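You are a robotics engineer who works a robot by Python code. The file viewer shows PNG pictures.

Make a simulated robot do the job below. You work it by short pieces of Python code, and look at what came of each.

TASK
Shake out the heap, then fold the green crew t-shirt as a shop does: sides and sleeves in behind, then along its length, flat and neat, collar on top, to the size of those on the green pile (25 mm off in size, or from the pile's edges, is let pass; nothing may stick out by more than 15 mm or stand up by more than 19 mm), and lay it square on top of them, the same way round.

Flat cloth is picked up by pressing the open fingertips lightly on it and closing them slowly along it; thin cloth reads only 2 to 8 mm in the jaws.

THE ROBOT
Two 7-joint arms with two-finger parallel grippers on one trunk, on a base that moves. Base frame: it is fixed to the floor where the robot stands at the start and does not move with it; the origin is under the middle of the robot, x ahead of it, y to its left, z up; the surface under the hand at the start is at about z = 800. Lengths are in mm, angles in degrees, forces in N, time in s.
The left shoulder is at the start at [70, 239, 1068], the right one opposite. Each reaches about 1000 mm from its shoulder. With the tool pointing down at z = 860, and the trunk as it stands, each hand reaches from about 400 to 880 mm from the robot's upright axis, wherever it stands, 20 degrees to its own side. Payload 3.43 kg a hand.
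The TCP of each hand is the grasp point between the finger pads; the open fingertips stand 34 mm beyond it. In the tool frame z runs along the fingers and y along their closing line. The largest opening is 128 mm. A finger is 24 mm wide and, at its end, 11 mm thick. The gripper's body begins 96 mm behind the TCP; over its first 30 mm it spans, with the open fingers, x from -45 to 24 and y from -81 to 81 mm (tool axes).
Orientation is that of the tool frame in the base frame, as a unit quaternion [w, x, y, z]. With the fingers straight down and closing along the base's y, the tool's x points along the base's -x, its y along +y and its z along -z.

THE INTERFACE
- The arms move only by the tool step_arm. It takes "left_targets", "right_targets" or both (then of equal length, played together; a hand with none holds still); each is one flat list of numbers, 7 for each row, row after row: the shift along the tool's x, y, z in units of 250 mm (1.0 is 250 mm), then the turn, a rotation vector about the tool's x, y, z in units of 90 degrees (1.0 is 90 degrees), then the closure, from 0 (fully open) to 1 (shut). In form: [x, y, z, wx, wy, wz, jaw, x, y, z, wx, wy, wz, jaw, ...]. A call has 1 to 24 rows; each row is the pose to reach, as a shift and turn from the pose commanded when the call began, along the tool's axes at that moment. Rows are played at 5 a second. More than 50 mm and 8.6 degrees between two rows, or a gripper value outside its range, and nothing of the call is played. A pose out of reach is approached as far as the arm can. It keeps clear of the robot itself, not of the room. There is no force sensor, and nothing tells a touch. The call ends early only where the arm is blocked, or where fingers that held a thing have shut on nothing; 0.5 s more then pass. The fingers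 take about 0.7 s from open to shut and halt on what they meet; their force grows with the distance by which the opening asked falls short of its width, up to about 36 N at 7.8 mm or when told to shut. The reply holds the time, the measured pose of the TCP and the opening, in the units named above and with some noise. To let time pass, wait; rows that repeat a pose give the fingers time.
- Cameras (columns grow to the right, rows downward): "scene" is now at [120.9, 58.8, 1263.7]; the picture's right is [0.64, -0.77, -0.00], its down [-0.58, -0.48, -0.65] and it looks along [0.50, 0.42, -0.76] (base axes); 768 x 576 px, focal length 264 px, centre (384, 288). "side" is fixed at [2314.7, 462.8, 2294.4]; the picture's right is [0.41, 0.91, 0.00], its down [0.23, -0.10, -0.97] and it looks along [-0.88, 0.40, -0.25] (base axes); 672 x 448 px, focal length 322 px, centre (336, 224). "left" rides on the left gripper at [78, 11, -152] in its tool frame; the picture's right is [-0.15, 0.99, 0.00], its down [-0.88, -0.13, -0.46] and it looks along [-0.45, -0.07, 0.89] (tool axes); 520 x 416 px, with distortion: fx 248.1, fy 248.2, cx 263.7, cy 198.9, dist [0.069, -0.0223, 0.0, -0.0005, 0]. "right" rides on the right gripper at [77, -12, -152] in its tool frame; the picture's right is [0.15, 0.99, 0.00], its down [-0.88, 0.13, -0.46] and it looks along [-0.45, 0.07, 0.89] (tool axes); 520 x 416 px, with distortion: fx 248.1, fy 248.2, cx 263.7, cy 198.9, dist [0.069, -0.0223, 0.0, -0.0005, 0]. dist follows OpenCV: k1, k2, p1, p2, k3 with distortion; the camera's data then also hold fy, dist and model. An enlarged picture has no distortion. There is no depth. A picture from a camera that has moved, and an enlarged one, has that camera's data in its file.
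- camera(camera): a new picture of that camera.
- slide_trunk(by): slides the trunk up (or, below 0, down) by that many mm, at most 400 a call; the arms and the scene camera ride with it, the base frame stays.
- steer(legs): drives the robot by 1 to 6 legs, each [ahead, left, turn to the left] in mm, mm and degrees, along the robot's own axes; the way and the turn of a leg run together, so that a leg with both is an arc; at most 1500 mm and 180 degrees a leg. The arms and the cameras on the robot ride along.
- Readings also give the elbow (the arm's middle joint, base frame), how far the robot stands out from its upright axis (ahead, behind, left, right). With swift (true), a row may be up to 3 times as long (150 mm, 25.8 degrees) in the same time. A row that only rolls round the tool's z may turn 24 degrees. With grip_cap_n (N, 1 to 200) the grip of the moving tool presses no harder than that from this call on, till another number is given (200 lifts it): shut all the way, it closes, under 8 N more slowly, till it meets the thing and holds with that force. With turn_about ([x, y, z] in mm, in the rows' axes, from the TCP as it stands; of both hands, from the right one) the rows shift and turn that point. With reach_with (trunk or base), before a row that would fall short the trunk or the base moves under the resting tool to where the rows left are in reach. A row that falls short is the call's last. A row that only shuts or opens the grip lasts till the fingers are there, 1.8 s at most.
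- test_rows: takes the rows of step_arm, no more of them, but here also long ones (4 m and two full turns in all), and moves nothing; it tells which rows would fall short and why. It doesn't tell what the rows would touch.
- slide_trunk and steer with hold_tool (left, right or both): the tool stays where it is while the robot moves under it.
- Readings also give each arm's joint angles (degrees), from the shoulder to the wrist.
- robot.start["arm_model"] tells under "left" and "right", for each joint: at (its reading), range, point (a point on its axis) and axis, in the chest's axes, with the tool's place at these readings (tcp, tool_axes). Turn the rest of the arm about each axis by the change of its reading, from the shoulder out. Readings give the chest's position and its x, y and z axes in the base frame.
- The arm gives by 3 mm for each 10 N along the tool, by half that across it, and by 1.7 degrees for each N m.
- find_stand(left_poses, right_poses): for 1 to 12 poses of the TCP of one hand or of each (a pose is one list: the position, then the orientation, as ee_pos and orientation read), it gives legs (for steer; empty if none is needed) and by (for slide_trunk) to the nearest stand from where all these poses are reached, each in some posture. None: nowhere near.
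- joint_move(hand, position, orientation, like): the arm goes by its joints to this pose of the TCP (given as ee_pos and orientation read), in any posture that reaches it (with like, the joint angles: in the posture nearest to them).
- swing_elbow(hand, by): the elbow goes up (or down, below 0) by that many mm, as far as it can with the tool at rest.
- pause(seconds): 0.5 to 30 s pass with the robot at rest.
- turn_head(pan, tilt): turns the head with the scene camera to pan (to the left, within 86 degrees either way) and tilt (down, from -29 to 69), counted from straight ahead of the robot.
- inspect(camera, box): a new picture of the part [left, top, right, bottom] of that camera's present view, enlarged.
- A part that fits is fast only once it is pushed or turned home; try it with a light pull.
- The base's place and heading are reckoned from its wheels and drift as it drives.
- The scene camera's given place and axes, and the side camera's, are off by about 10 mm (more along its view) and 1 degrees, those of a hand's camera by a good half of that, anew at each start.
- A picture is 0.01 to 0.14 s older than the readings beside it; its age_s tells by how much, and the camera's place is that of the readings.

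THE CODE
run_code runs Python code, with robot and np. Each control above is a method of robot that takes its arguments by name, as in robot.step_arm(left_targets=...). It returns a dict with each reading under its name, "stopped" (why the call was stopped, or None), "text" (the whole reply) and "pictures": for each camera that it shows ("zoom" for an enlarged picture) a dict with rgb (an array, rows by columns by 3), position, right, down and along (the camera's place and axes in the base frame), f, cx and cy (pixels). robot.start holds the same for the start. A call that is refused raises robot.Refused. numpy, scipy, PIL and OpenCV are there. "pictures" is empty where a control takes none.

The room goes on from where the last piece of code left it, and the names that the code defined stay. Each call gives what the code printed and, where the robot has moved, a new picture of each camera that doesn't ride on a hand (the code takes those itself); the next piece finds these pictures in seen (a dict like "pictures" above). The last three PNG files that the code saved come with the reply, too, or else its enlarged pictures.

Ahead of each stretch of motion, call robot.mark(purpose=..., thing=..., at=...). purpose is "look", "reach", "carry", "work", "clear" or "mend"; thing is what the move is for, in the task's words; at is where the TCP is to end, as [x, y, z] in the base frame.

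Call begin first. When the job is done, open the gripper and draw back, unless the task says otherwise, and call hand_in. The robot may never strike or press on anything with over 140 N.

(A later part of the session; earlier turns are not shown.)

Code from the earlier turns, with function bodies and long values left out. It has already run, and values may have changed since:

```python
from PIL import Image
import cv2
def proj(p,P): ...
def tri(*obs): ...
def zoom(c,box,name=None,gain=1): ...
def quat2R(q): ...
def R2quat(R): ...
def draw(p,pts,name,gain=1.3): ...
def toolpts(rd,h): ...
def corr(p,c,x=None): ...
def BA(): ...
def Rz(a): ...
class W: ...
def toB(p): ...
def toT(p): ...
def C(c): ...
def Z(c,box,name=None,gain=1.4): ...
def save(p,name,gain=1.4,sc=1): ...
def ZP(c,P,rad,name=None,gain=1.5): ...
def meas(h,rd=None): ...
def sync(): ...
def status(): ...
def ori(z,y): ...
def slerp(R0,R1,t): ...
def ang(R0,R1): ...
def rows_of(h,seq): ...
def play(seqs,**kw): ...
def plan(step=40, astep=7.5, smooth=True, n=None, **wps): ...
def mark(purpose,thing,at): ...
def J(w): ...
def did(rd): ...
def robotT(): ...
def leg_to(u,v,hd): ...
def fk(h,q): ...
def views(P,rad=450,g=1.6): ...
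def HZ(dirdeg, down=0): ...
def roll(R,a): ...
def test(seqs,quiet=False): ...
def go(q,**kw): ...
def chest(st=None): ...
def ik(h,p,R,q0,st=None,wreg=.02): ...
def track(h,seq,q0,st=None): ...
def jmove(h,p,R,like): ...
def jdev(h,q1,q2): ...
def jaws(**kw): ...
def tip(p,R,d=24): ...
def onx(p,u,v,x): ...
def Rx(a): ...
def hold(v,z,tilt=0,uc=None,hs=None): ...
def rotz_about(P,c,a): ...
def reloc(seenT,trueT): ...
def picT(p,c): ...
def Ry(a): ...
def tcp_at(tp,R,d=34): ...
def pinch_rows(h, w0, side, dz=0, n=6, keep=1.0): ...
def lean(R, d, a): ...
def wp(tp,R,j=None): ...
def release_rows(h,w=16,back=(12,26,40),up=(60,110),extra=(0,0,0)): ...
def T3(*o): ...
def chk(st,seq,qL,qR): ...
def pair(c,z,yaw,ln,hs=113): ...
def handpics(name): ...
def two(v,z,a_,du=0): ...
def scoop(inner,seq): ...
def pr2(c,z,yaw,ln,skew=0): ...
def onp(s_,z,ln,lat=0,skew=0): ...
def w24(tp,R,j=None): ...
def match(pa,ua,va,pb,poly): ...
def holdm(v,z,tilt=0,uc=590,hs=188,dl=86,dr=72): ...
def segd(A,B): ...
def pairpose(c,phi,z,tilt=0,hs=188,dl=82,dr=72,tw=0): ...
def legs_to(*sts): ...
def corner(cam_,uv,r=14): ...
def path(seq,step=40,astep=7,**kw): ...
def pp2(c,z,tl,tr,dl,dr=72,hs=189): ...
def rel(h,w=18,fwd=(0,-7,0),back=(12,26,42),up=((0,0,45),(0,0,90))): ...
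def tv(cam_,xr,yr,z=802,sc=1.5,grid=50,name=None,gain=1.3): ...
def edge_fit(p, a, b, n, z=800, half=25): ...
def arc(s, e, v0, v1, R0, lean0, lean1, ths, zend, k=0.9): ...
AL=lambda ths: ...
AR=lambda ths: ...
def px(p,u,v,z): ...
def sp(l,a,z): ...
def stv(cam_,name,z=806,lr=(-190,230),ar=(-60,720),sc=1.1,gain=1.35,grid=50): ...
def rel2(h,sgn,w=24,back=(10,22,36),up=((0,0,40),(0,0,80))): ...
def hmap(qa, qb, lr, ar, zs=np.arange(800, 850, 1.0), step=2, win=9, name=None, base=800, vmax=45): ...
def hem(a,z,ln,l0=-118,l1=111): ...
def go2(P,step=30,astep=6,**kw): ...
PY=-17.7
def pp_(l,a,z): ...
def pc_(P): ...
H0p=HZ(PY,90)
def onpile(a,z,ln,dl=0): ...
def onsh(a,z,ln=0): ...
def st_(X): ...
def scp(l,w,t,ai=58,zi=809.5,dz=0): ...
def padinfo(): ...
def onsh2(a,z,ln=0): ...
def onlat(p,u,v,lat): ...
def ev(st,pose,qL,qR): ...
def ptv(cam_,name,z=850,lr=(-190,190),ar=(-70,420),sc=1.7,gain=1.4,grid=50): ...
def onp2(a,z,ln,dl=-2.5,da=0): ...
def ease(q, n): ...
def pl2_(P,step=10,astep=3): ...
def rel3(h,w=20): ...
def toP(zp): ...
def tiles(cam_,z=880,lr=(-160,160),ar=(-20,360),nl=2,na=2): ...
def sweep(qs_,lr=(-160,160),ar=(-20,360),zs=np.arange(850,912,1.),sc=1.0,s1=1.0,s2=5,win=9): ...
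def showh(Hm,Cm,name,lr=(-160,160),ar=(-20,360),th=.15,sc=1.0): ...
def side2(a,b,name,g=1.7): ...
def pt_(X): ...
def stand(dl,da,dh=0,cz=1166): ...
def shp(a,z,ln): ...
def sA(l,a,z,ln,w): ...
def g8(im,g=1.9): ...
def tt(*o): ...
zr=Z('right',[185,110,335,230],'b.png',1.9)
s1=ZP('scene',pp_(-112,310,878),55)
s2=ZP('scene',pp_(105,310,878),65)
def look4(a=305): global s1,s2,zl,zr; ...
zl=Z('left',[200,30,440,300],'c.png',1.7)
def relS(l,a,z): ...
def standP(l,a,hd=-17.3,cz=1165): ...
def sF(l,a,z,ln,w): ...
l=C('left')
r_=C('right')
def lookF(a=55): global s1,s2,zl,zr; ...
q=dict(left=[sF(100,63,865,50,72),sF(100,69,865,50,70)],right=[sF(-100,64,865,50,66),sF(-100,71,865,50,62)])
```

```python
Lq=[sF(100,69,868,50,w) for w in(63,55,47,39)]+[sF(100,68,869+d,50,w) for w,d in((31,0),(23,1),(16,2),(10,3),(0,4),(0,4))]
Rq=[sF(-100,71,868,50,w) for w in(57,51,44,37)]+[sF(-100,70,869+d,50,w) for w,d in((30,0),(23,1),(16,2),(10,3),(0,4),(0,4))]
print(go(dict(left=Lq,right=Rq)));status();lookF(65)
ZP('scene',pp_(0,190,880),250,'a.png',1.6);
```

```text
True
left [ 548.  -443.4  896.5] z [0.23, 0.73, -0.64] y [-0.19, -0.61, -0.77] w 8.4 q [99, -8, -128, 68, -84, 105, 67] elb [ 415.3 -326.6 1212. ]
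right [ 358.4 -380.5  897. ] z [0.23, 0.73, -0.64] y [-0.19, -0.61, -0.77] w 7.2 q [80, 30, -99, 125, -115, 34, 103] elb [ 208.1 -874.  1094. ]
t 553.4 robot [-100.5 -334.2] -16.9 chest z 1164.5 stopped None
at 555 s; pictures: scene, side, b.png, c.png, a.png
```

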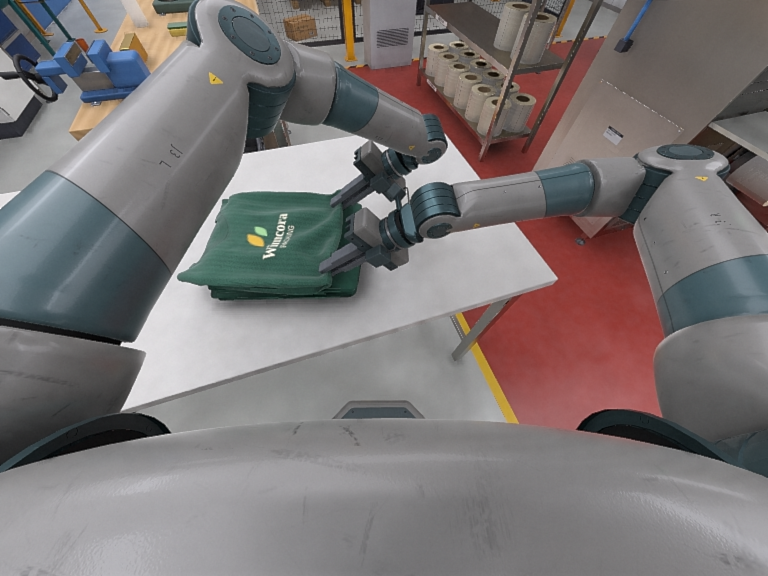

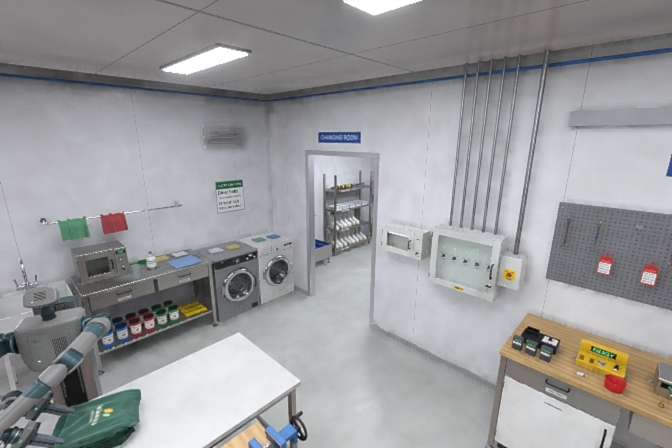

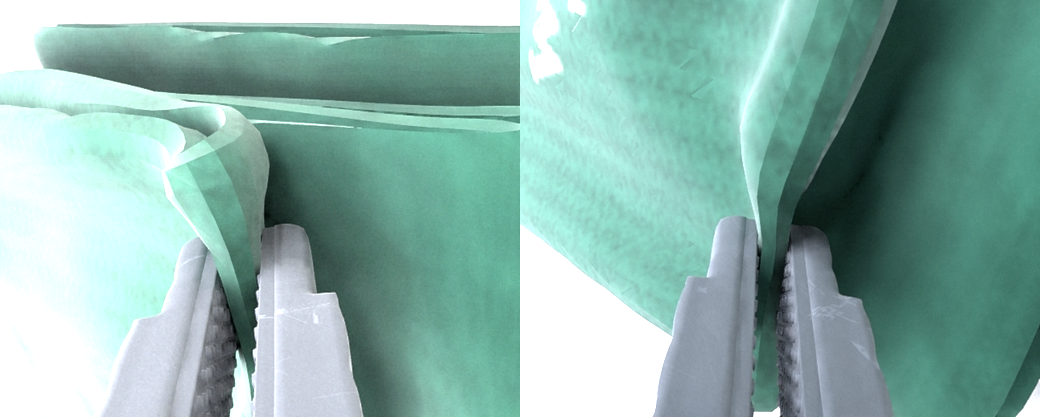

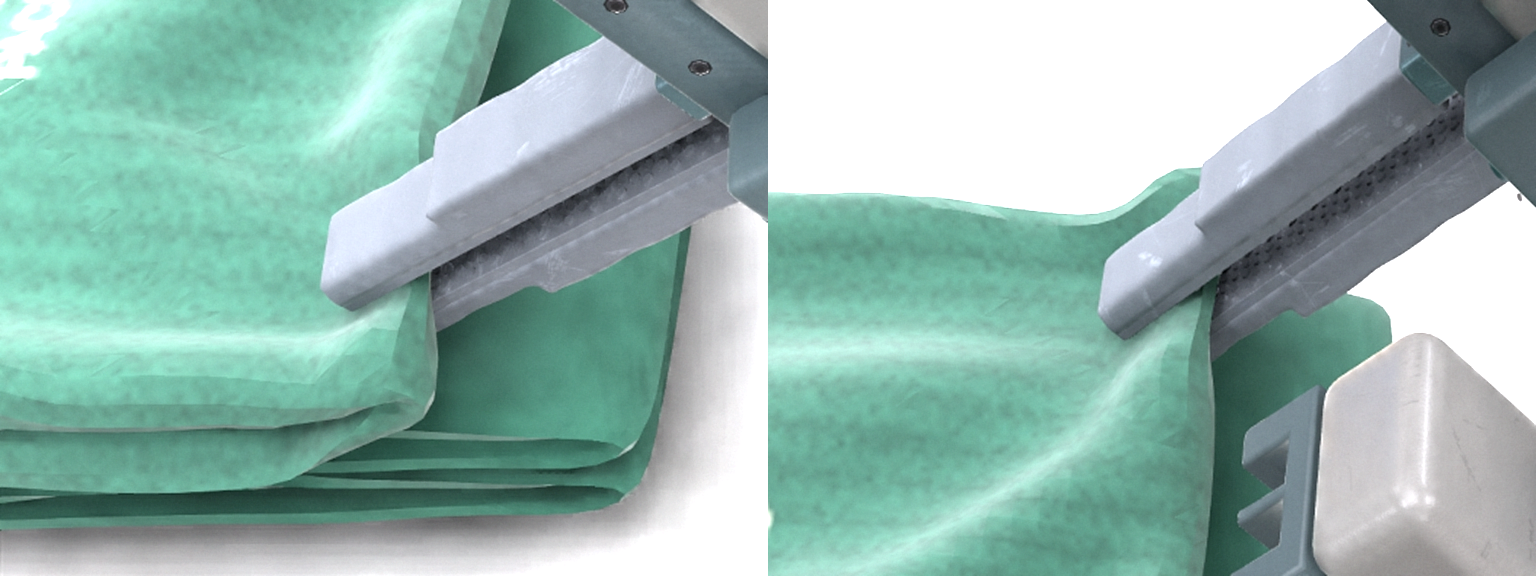

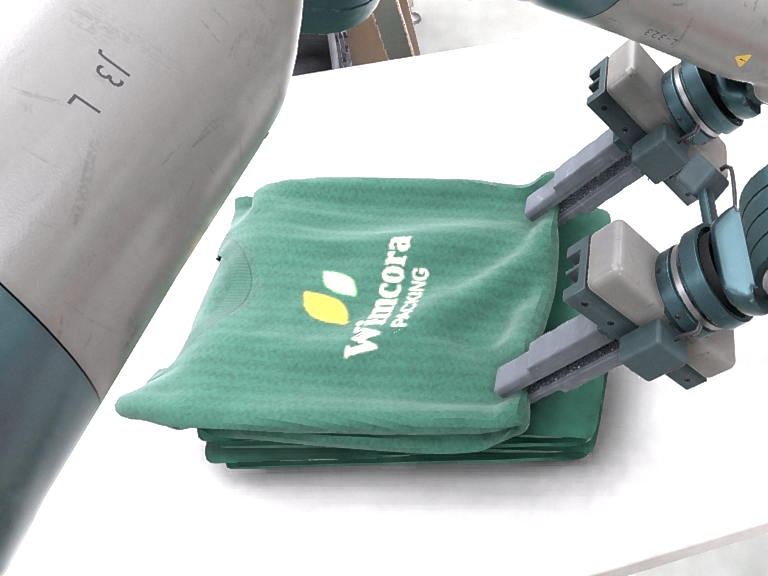

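```python
mark('carry','green crew t-shirt, square onto the pile',sF(-100,18,880,50,0)[0])
ref=ZP('scene',pp_(-140,150,830),200,None)
q=plan(7,4,left=[sF(101,64,893,50,0),sF(102,46,905,50,0)],right=[sF(-101,65,893,50,0),sF(-102,42,905,50,0)])
print(len(q['left']),go(q));status()
now=ZP('scene',pp_(-140,150,830),200,None)
Image.fromarray(np.vstack([g8(ref['rgb'][150:420],1.7),g8(now['rgb'][150:420],1.7)])).save('b.png')
ZP('scene',pp_(0,190,880),250,'a.png',1.6);ZP('side',pp_(40,200,870),230,'c.png',1.7);
```

```text
7 True
left [ 543.1 -465.7  928.6] z [0.23, 0.73, -0.64] y [-0.19, -0.61, -0.77] w 8.4 q [101, -10, -126, 65, -83, 108, 65] elb [ 406.  -339.9 1227. ]
right [ 347.5 -406.7  928.7] z [0.23, 0.73, -0.64] y [-0.19, -0.61, -0.77] w 7.2 q [84, 34, -98, 129, -109, 34, 101] elb [ 189.2 -898.3 1123. ]
t 557.1 robot [-100.5 -334.2] -16.9 chest z 1164.3 stopped None
at 558 s; pictures: scene, side, b.png, a.png, c.png
```

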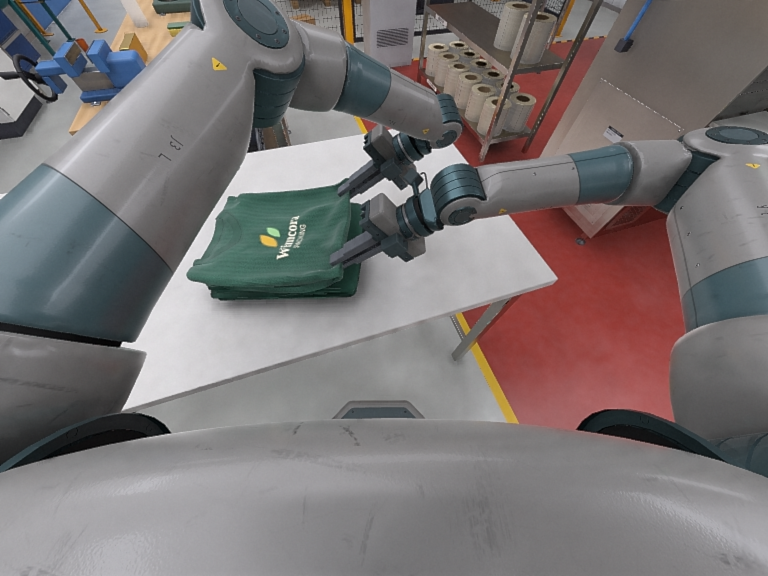

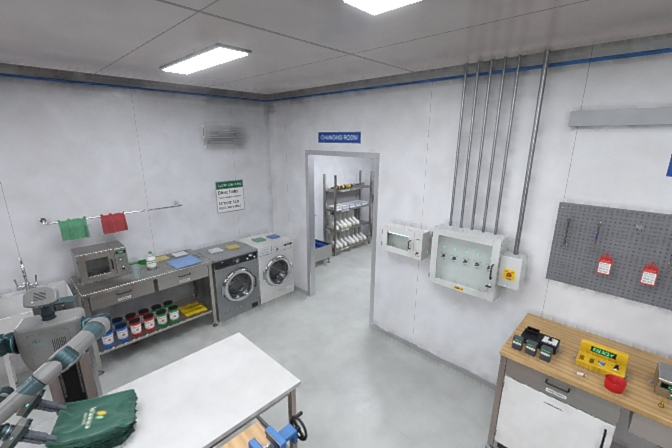

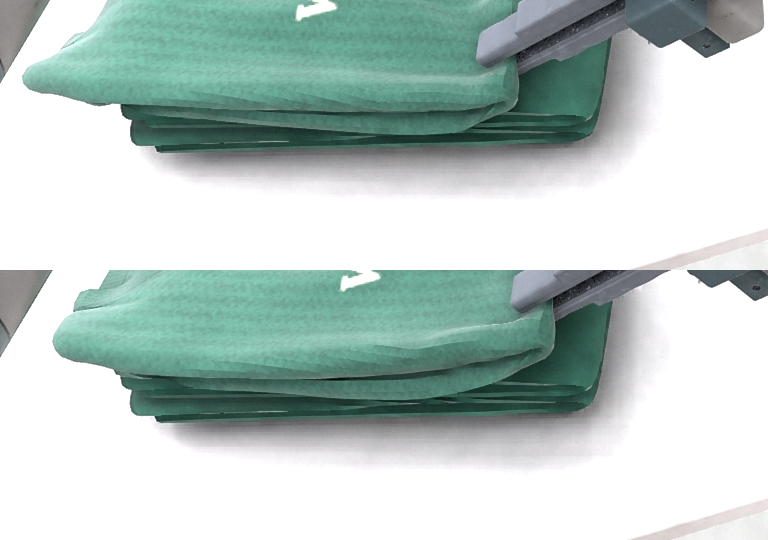

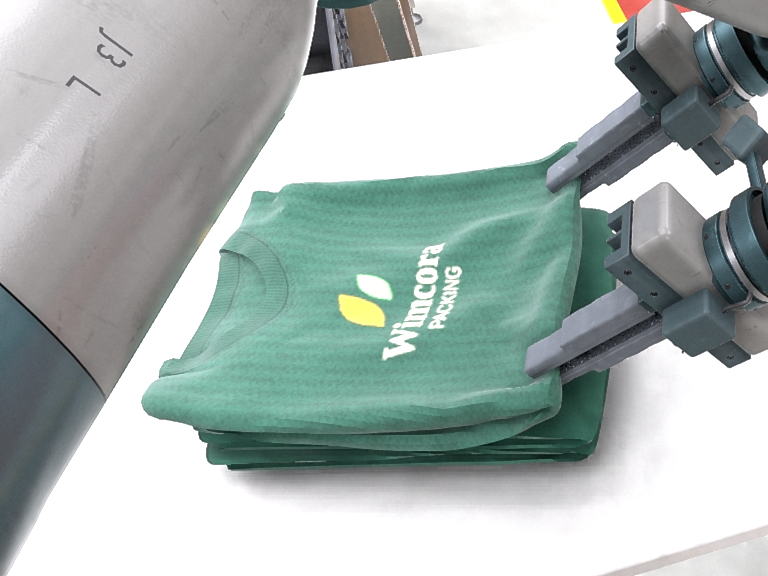

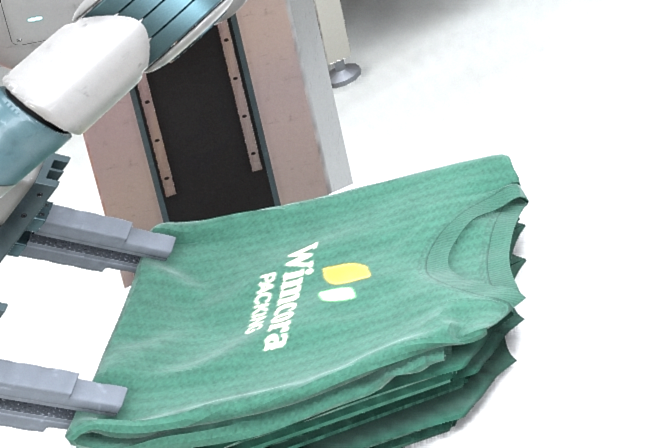

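```python
q=plan(7,4,left=[sF(102,30,902,50,0),sF(102,26,880,50,0)],right=[sF(-102,24,902,50,0),sF(-102,20,880,50,0)])
print(len(q['left']),go(q));status()
qa=ptv('scene','a.png',z=875)
lookF(15)
sd=ZP('side',pp_(20,290,865),130,'b.png',1.7);
```

```text
6 True
left [ 537.1 -484.2  904. ] z [0.23, 0.73, -0.64] y [-0.19, -0.61, -0.77] w 8.4 q [98, -13, -127, 60, -83, 107, 65] elb [ 396.9 -359.9 1203. ]
right [ 340.8 -427.8  903.5] z [0.23, 0.73, -0.64] y [-0.19, -0.61, -0.77] w 7.2 q [82, 37, -101, 129, -110, 32, 97] elb [ 170.5 -912.9 1112. ]
t 560.0 robot [-100.5 -334.2] -16.9 chest z 1164.7 stopped None
at 560 s; pictures: scene, side, a.png, c.png, b.png
```

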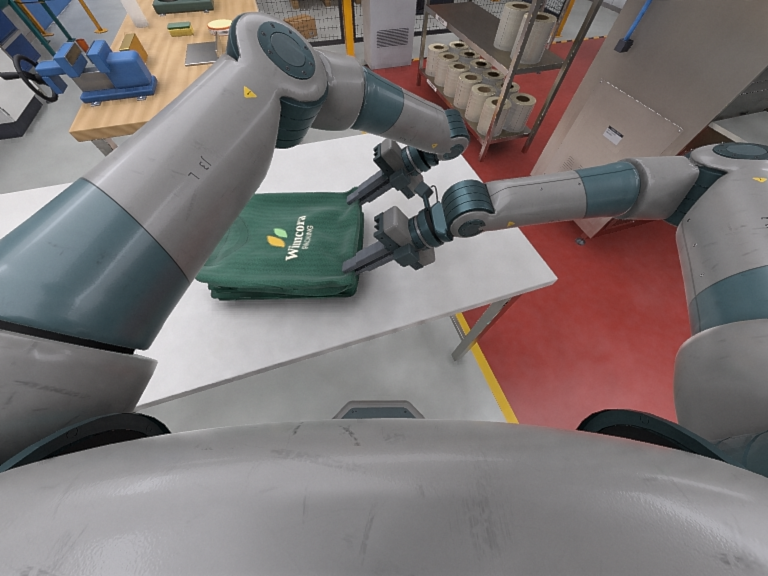

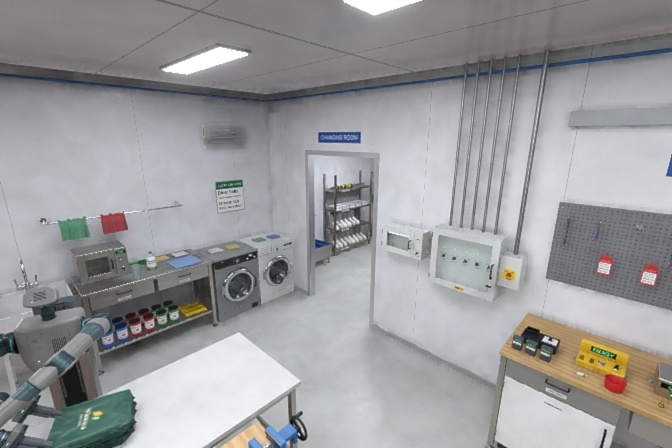

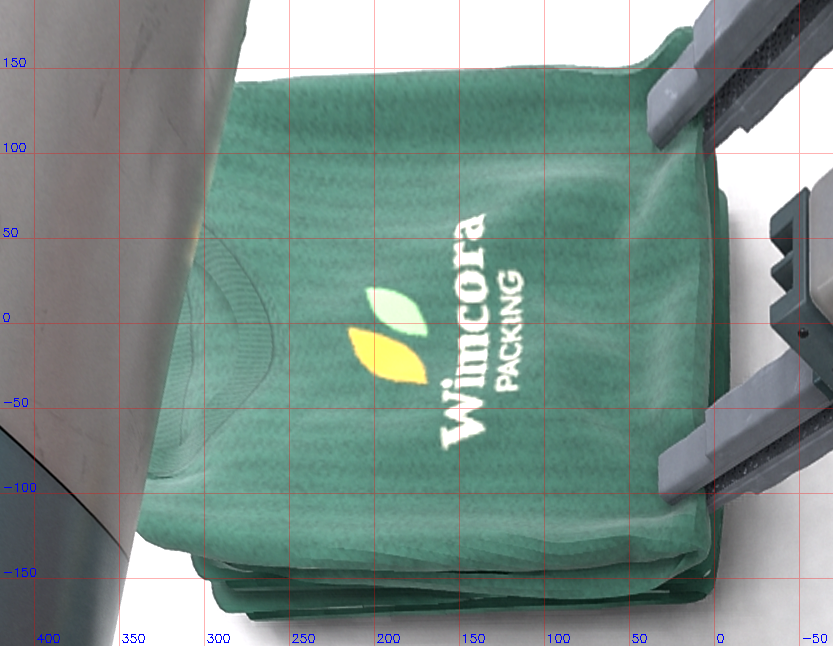

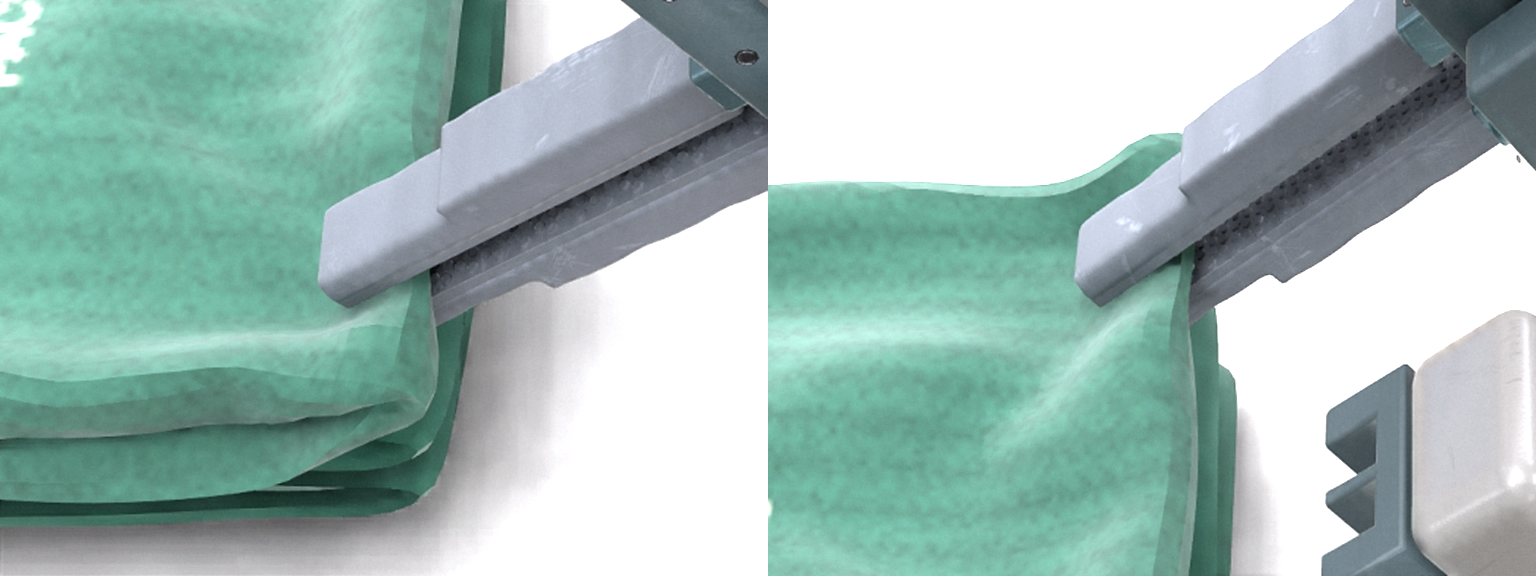

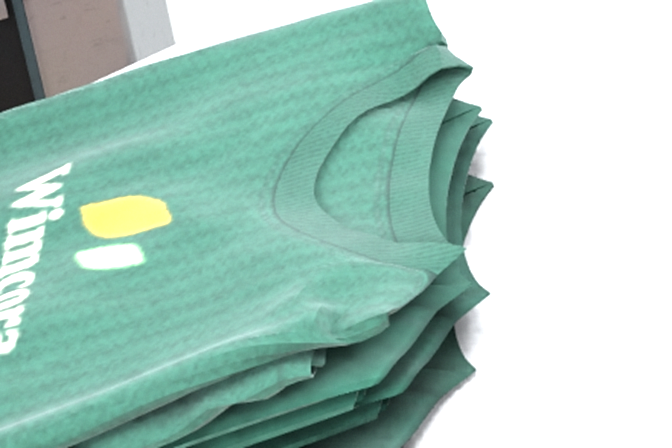

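```python
mark('clear','green crew t-shirt',sF(-100,-20,950,5,60)[0])
def relF(l,a,z):
    return [sF(l,a,z-2,50,18),sF(l,a,z-4,50,30),sF(l,a-6,z-7,49,36),sF(l,a-15,z-10,47,40),sF(l,a-27,z-11,44,42),sF(l,a-40,z-8,40,44),sF(l,a-52,z+6,34,46),sF(l,a-59,z+30,27,48),sF(l,a-60,z+52,20,50),sF(l,a-55,z+68,13,52),sF(l,a-48,z+76,6,54)]
q=dict(left=relF(102,26,880),right=relF(-102,20,880))
print(go(q));status()
qa=ptv('scene','a.png',z=880)
ZP('side',pp_(40,170,870),230,'b.png',1.7)
l=C('left');r_=C('right')
Image.fromarray(np.clip(np.hstack([l['rgb'],r_['rgb']])*1.3,0,255).astype(np.uint8)).save('c.png')
```

```text
True
left [ 537.4 -484.5  993.2] z [0.03, 0.1, -0.99] y [-0.31, -0.95, -0.11] w 54.3 q [107, 13, -107, 83, -75, 85, 65] elb [ 447.9 -180.9 1280. ]
right [ 341.3 -427.9  992.7] z [0.03, 0.1, -0.99] y [-0.3, -0.95, -0.1] w 54.7 q [111, 14, -102, 118, -76, 69, 101] elb [ 257.7 -770.2 1308. ]
t 564.0 robot [-100.5 -334.2] -16.9 chest z 1164.0 stopped None
at 564 s; pictures: scene, side, a.png, b.png, c.png
```

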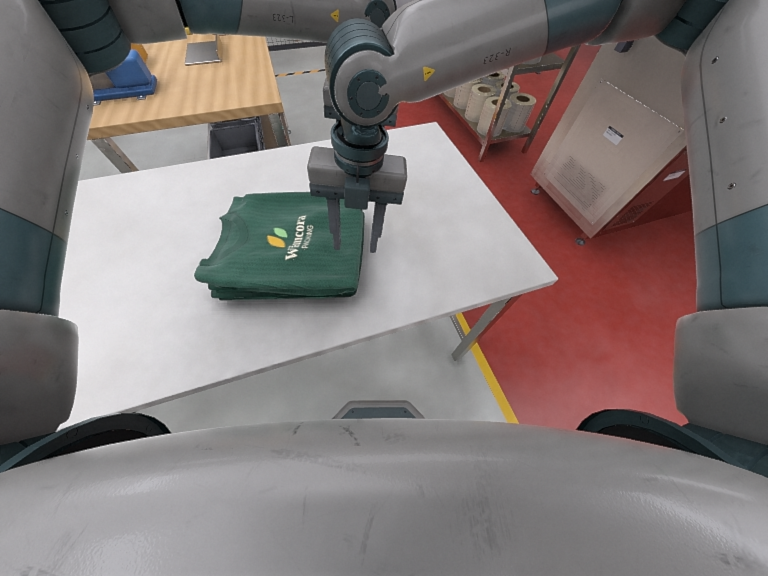

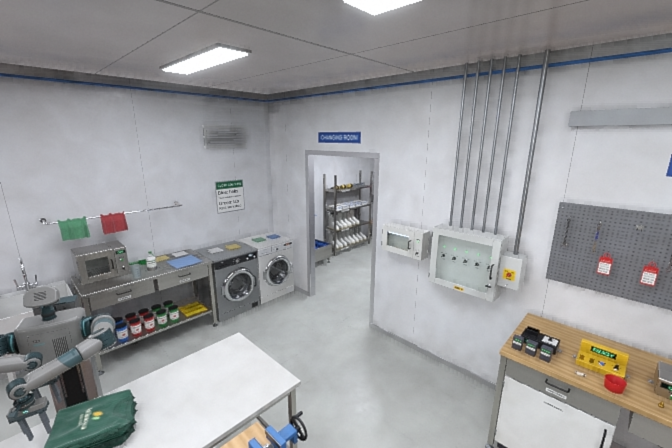

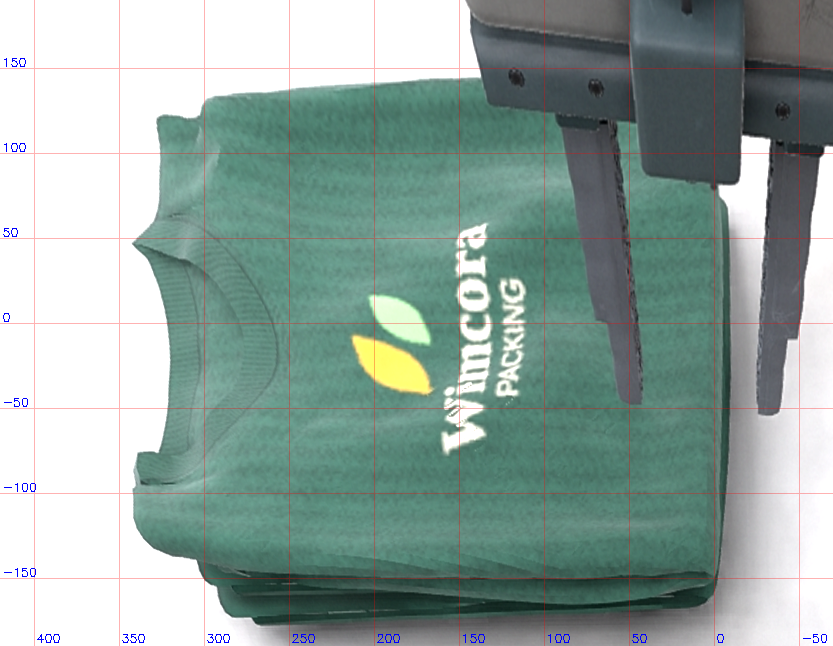

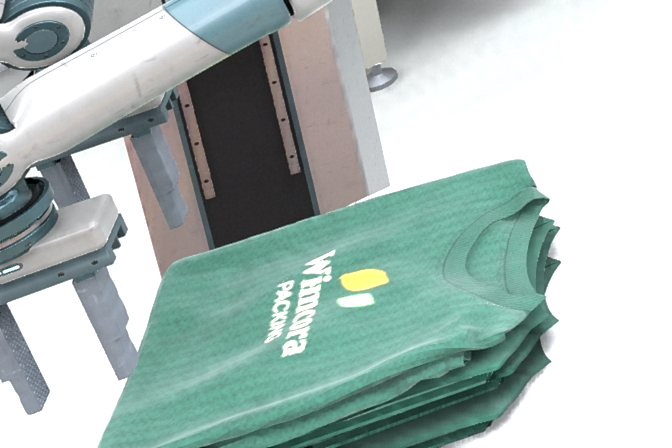

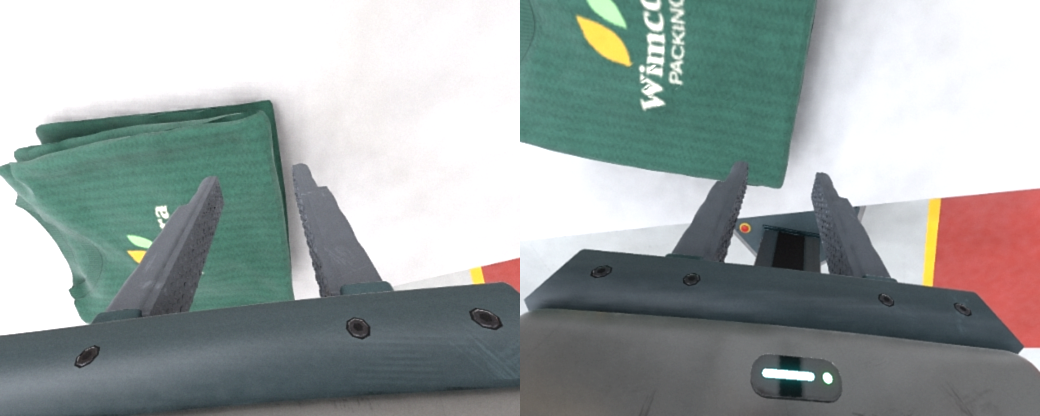

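```python
sn=ZP('scene',pp_(-130,170,865),160,'a.png',1.7)
zl=Z('left',[0,80,310,328],'b.png',1.7)
sd=ZP('side',pp_(20,290,865),130,'c.png',1.7)
```

```text
at 564 s; pictures: a.png, b.png, c.png
```

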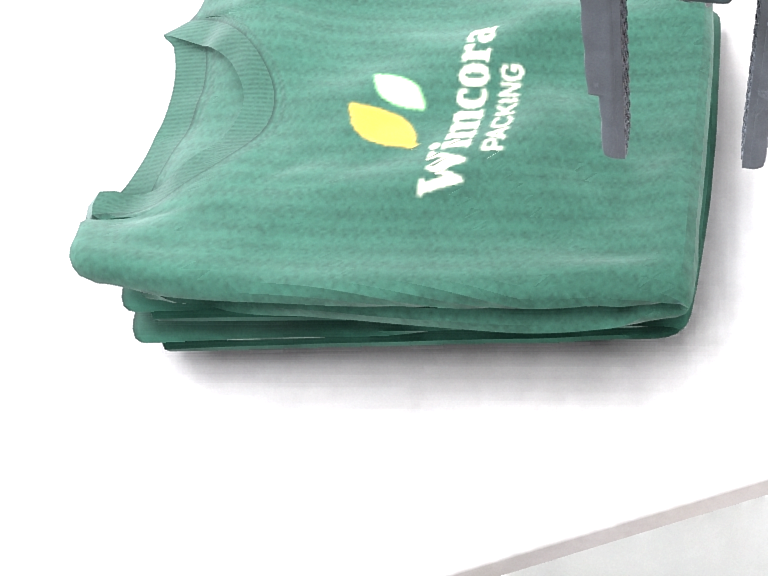

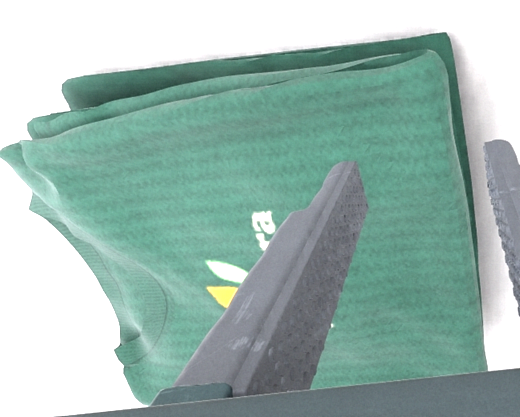

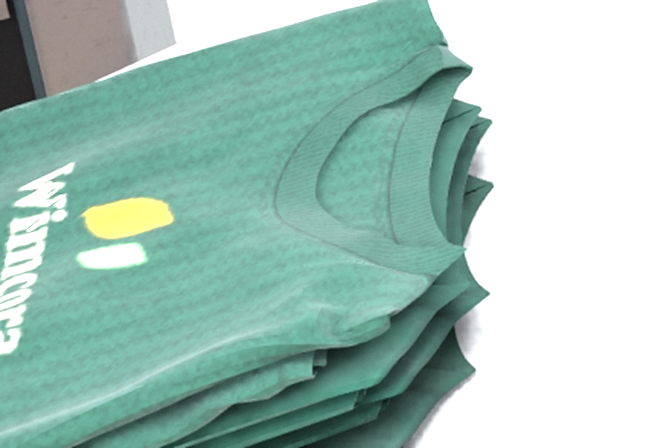

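```python
def rawz(c,P,rad): return ZP(c,P,rad,None)
PC=pp_(-5,185,875)
vs={c:rawz(c,PC,70) for c in('scene','side','right','left')}
def blob(p,kind):
    im=p['rgb'].astype(float);r,g,b=im[...,0],im[...,1],im[...,2]
    m=((r>g*.95)&(b<r*.55)&(r>90)) if kind=='y' else ((g>r*1.05)&(g>b*1.08)&(g>np.median(g)*1.6)&(r>np.median(r)*1.8))
    n,lb,st,ce=cv2.connectedComponentsWithStats(m.astype(np.uint8))
    if n<2: return None
    k=1+np.argmax(st[1:,4]);return ce[k],st[k,4]
for k in 'yg':
    o={c:blob(p,k) for c,p in vs.items()};print(k,{c:(np.round(v[0]).tolist(),int(v[1])) if v else None for c,v in o.items()})
    X,r=tri((vs['scene'],*o['scene'][0]),(vs['right'],*o['right'][0]));print(' scene+right',pt_(X),r)
    print(' side pred',np.round(proj(vs['side'],X)),'left pred',np.round(proj(vs['left'],X)))
    X,r=tri((vs['scene'],*o['scene'][0]),(vs['side'],*o['side'][0]));print(' scene+side',pt_(X),r)
Image.fromarray(np.hstack([cv2.resize(g8(p['rgb'],1.6),(400,300)) for p in vs.values()])).save('a.png')
```

```text
y {'scene': ([345.0, 342.0], 11837), 'side': ([346.0, 165.0], 7355), 'right': ([243.0, 122.0], 9241), 'left': ([217.0, 252.0], 1995)}
 scene+right (-26.5, 188.0, 880.0) [1.5, 1.5]
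 side pred [358. 168.] left pred [264. 271.]
 scene+side (-27.5, 186.6, 882.8) [1.6, 1.6]
g {'scene': ([389.0, 254.0], 7235), 'side': ([321.0, 233.0], 3437), 'right': ([251.0, 34.0], 4606), 'left': ([228.0, 197.0], 2796)}
 scene+right (-1.5, 181.0, 882.2) [2.6, 2.6]
 side pred [319. 228.] left pred [252. 214.]
 scene+side (0.6, 182.8, 882.2) [1.0, 1.0]
at 564 s; pictures: a.png
```

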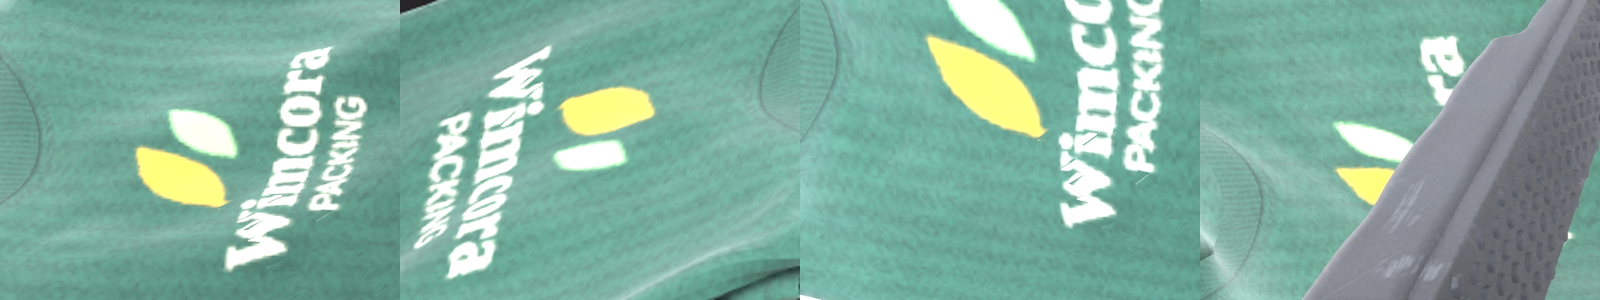

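```python
sa=ZP('scene',pp_(-10,310,880),135,'a.png',1.8)
sd=ZP('side',pp_(0,300,875),150,'b.png',1.8)
zl=Z('left',[0,120,150,320],'c.png',1.8)
print(zl['rgb'].shape)
```

```text
(417, 520, 3)
at 564 s; pictures: a.png, b.png, c.png
```

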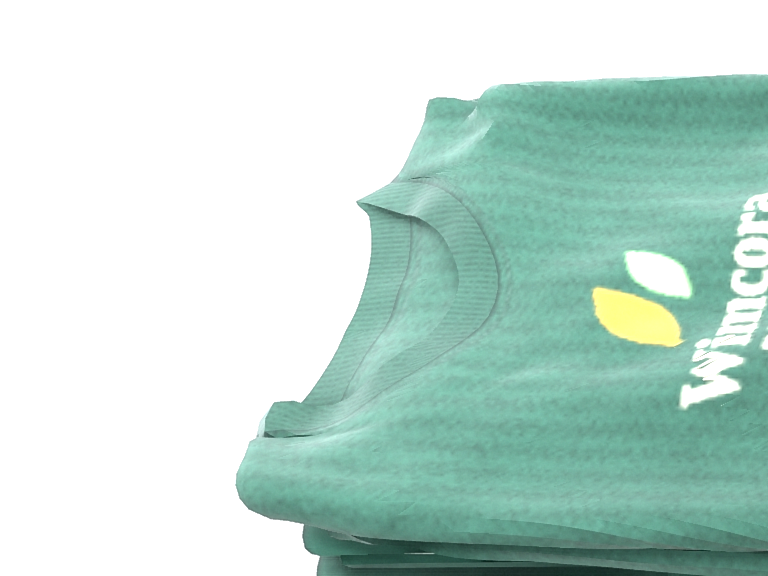

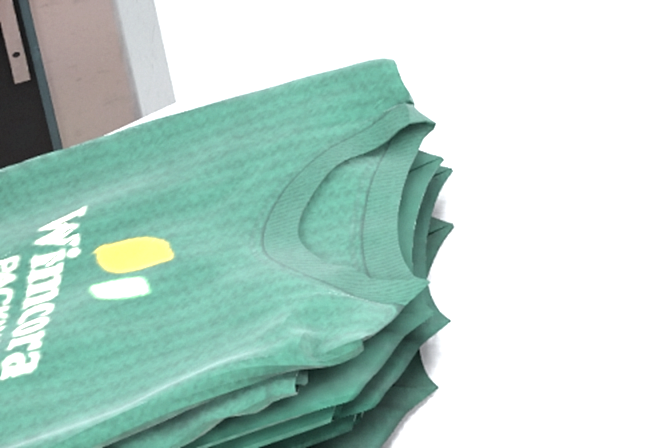

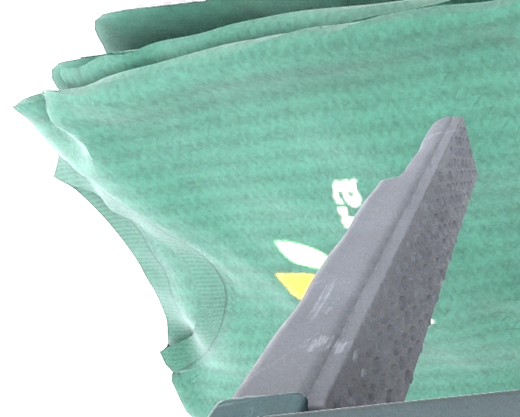

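```python
print('far collar tip',tt((sa,357,203),(sd,429,283)),tt((sa,357,203),(zl,54,175)))
print('far neck base',tt((sa,398,179),(sd,398,305)))
print('far sh corner',tt((sa,430,99),(sd,362,343)),tt((sa,430,99),(zl,14,106)))
print('far bump',tt((sa,490,87),(zl,46,92)))
print('near neck base',tt((sa,258,438),(sd,411,103)),tt((sa,258,438),(zl,174,374)))
print('near collar top',tt((sa,275,403),(sd,412,118)),tt((sa,275,403),(zl,163,350)))
print('near sh corner',tt((sa,238,490),(sd,393,61)))
print('front neck low',tt((sa,499,288),(sd,264,242)))
qa=ptv('scene',None,z=880);qs_=ptv('side',None,z=880);ql=ptv('left',None,z=880);qr=ptv('right',None,z=880)
Hm,Cm=sweep([qa,ql,qr]);showh(Hm,Cm,'a.png')
```

```text
far collar tip ((64.2, 354.9, 861.8), [1.8, 1.8]) ((66.6, 358.8, 858.6), [0.7, 0.7])
far neck base ((78.6, 338.0, 864.6), [1.0, 1.0])
far sh corner ((119.8, 324.4, 881.2), [2.3, 2.3]) ((119.9, 326.4, 879.3), [1.6, 1.6])
far bump ((125.9, 295.5, 882.6), [1.5, 1.5])
near neck base ((-95.7, 337.9, 880.1), [1.0, 1.0]) ((-96.3, 338.5, 880.4), [0.3, 0.3])
near collar top ((-77.3, 338.4, 880.7), [0.4, 0.4]) ((-75.1, 340.0, 876.9), [0.9, 0.9])
near sh corner ((-130.7, 326.5, 892.4), [0.9, 0.9])
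front neck low ((-5.5, 258.8, 877.2), [0.6, 0.6])
at 564 s; pictures: a.png
```

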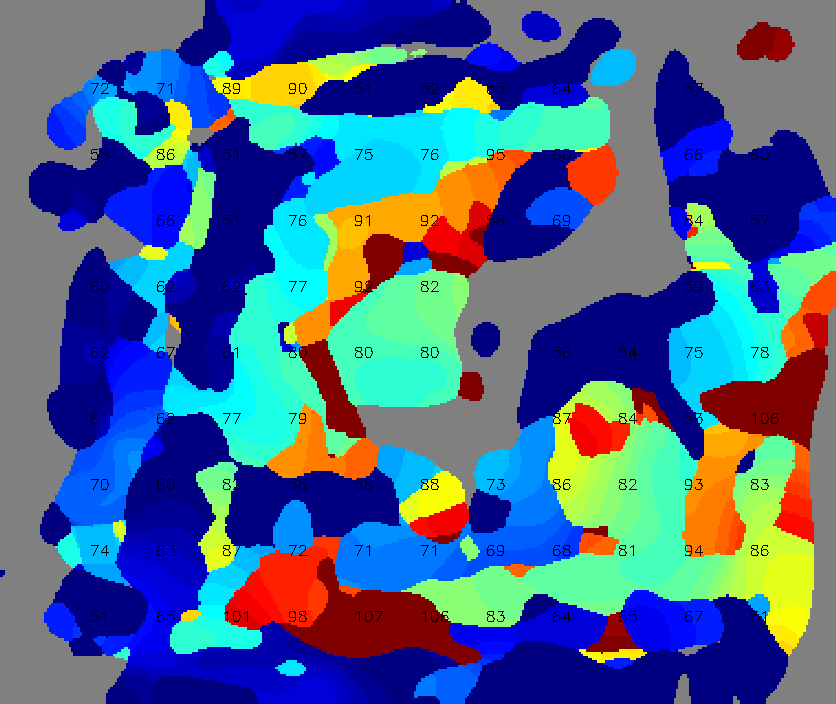

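```python
qa=ptv('scene','a.png',z=870,lr=(-200,-80),ar=(-30,370),sc=2.4,gain=1.9,grid=20)
qr=ptv('right','b.png',z=870,lr=(-200,-80),ar=(-30,370),sc=2.4,gain=1.9,grid=20)
ql=ptv('left','c.png',z=870,lr=(80,220),ar=(-30,370),sc=2.4,gain=1.9,grid=20)
for q_ in(qa,qr,ql): print(np.round(q_['position']))
```

```text
[-423.  -52. 1347.]
[ -22.  -11. 1150.]
[ 176.  -32. 1128.]
at 564 s; pictures: a.png, b.png, c.png
```

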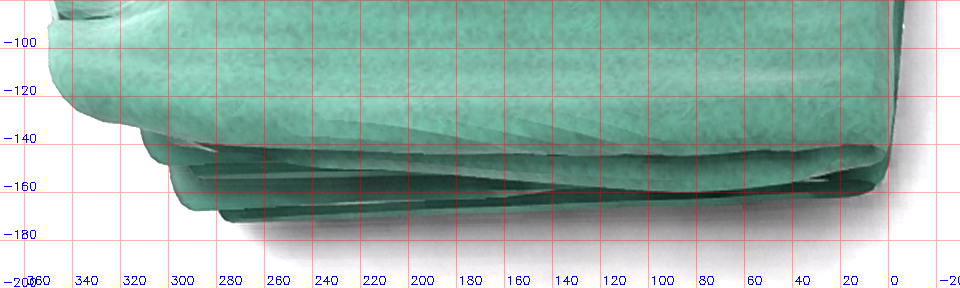

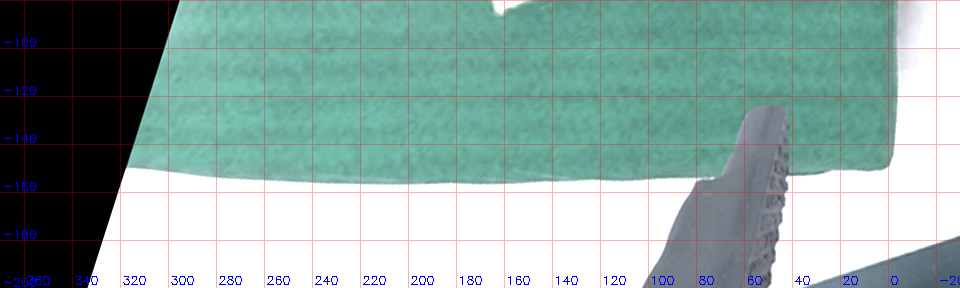

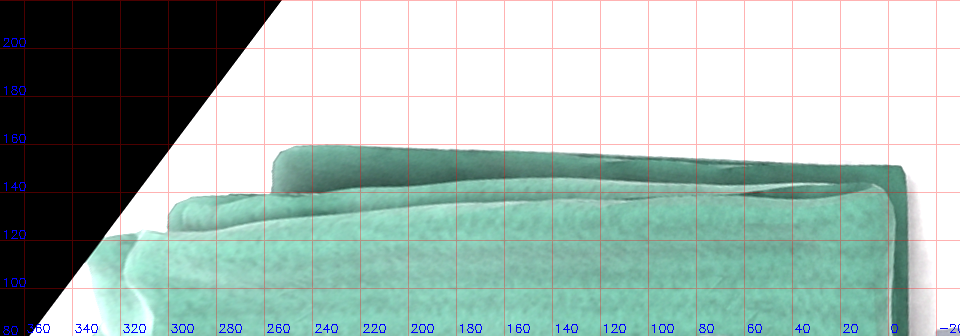

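```python
def pv(l,a,z,w,R=None): return wp(pp_(l,a,z),H0p if R is None else R,J(w))
mark('reach','green crew t-shirt, smooth it flat',pv(-124,248,915,94)[0])
did(robot.steer(legs=legs_to(standP(-560,165,-17.3)[:3])));print(pc_(robotT()[:2]))
q=plan(25,5,left=[pv(106,244,925,94)],right=[pv(-124,248,925,94)])
print(len(q['left']),go(q));status()
qa=ptv('scene','a.png',z=875)
ql=ptv('left','b.png',z=870,lr=(40,220),ar=(-30,390),sc=2.2,gain=1.9,grid=20)
qr=ptv('right','c.png',z=870,lr=(-200,-20),ar=(-30,390),sc=2.2,gain=1.9,grid=20)
for q_ in(qa,qr,ql): print(np.round(q_['position']))
```

```text
(-559.0, 169.4)
3 True
left [ 615.3 -254.   959.2] z [-0.0, -0.0, -1.0] y [-0.31, -0.95, 0.0] w 93.5 q [103, 19, -106, 85, -76, 80, 62] elb [ 519.3   69.  1250. ]
right [ 396.8 -180.7  959.3] z [-0.01, -0.0, -1.0] y [-0.31, -0.95, 0.0] w 93.9 q [109, 4, -104, 114, -77, 72, 105] elb [ 342.6 -497.9 1299. ]
t 567.4 robot [ -41.1 -122.8] -17.7 chest z 1164.0 stopped None
[-431.  167. 1347.]
[ -44.  257. 1116.]
[ 180.  227. 1097.]
at 567 s; pictures: scene, side, a.png, b.png, c.png
```

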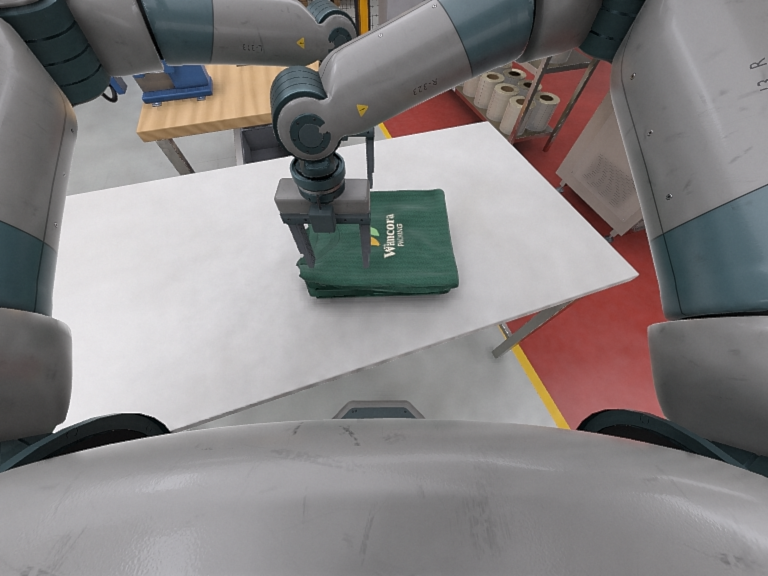

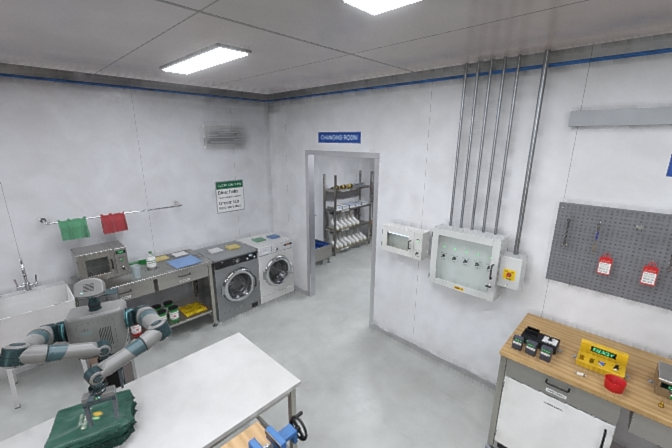

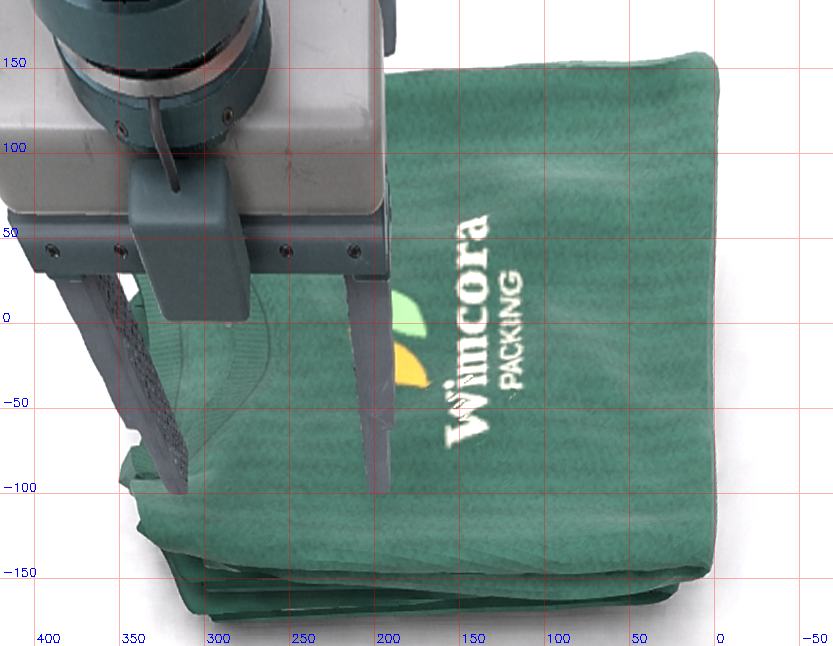

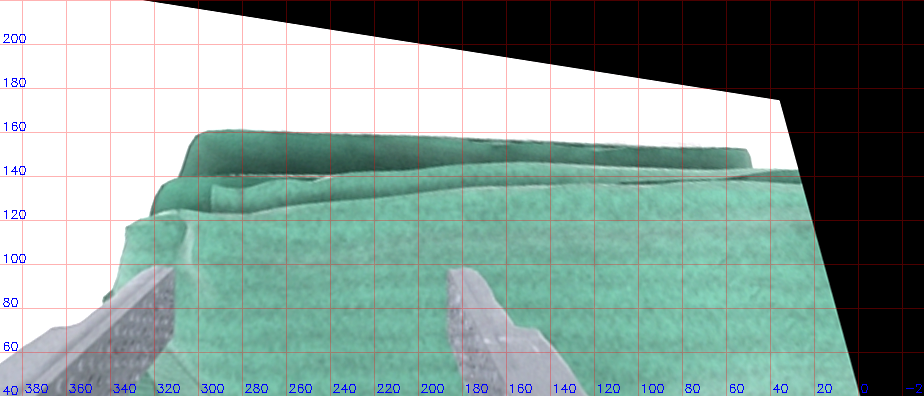

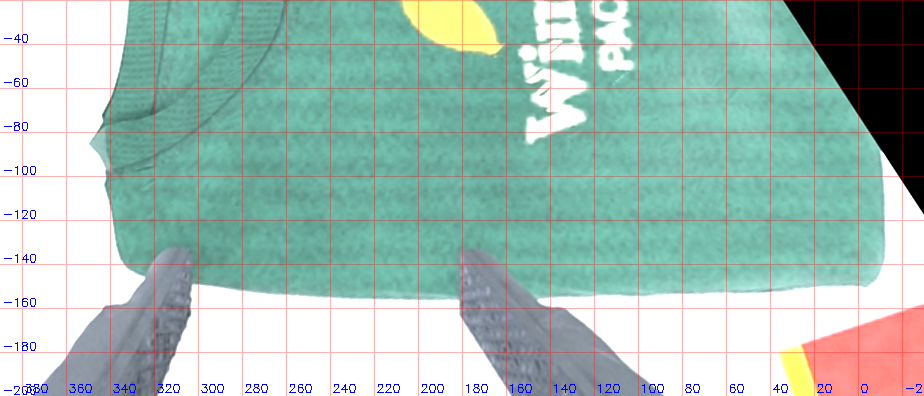

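```python
mark('work','green crew t-shirt, smooth it flat',pv(-115,260,866,78)[0])
path=[(0,905),(0,890),(0,880),(2,875),(5,872),(8,870),(10,868),(10,866),(10,866),(10,874),(10,895),(10,925)]
Lq=[pv(104+d,259 if i else 252,z,64 if i else 78) for i,(d,z) in enumerate(path)]
Rq=[pv(-126+d,259 if i else 254,z,80 if i else 86) for i,(d,z) in enumerate(path)]
print(go(dict(left=Lq,right=Rq)));status()
def look3(z=870):
    global qa,ql,qr
    qa=ptv('scene','a.png',z=875)
    ql=ptv('left','b.png',z=z,lr=(40,220),ar=(-30,390),sc=2.2,gain=1.9,grid=20)
    qr=ptv('right','c.png',z=z,lr=(-200,-20),ar=(-30,390),sc=2.2,gain=1.9,grid=20)
    for q_ in(qa,qr,ql): print(np.round(q_['position']))
look3()
```

```text
True
left [ 627.3 -242.4  958.9] z [-0.0, 0.0, -1.0] y [-0.31, -0.95, -0.0] w 63.8 q [103, 21, -106, 84, -77, 80, 60] elb [ 520.8   77.1 1247. ]
right [ 408.3 -172.8  959. ] z [-0.0, -0.0, -1.0] y [-0.31, -0.95, 0.0] w 80.2 q [109, 3, -104, 111, -76, 72, 103] elb [ 346.4 -489.7 1298. ]
t 570.5 robot [ -41.1 -122.8] -17.7 chest z 1163.7 stopped None
[-431.  167. 1347.]
[ -35.  268. 1115.]
[ 188.  242. 1096.]
at 571 s; pictures: scene, side, a.png, b.png, c.png
```

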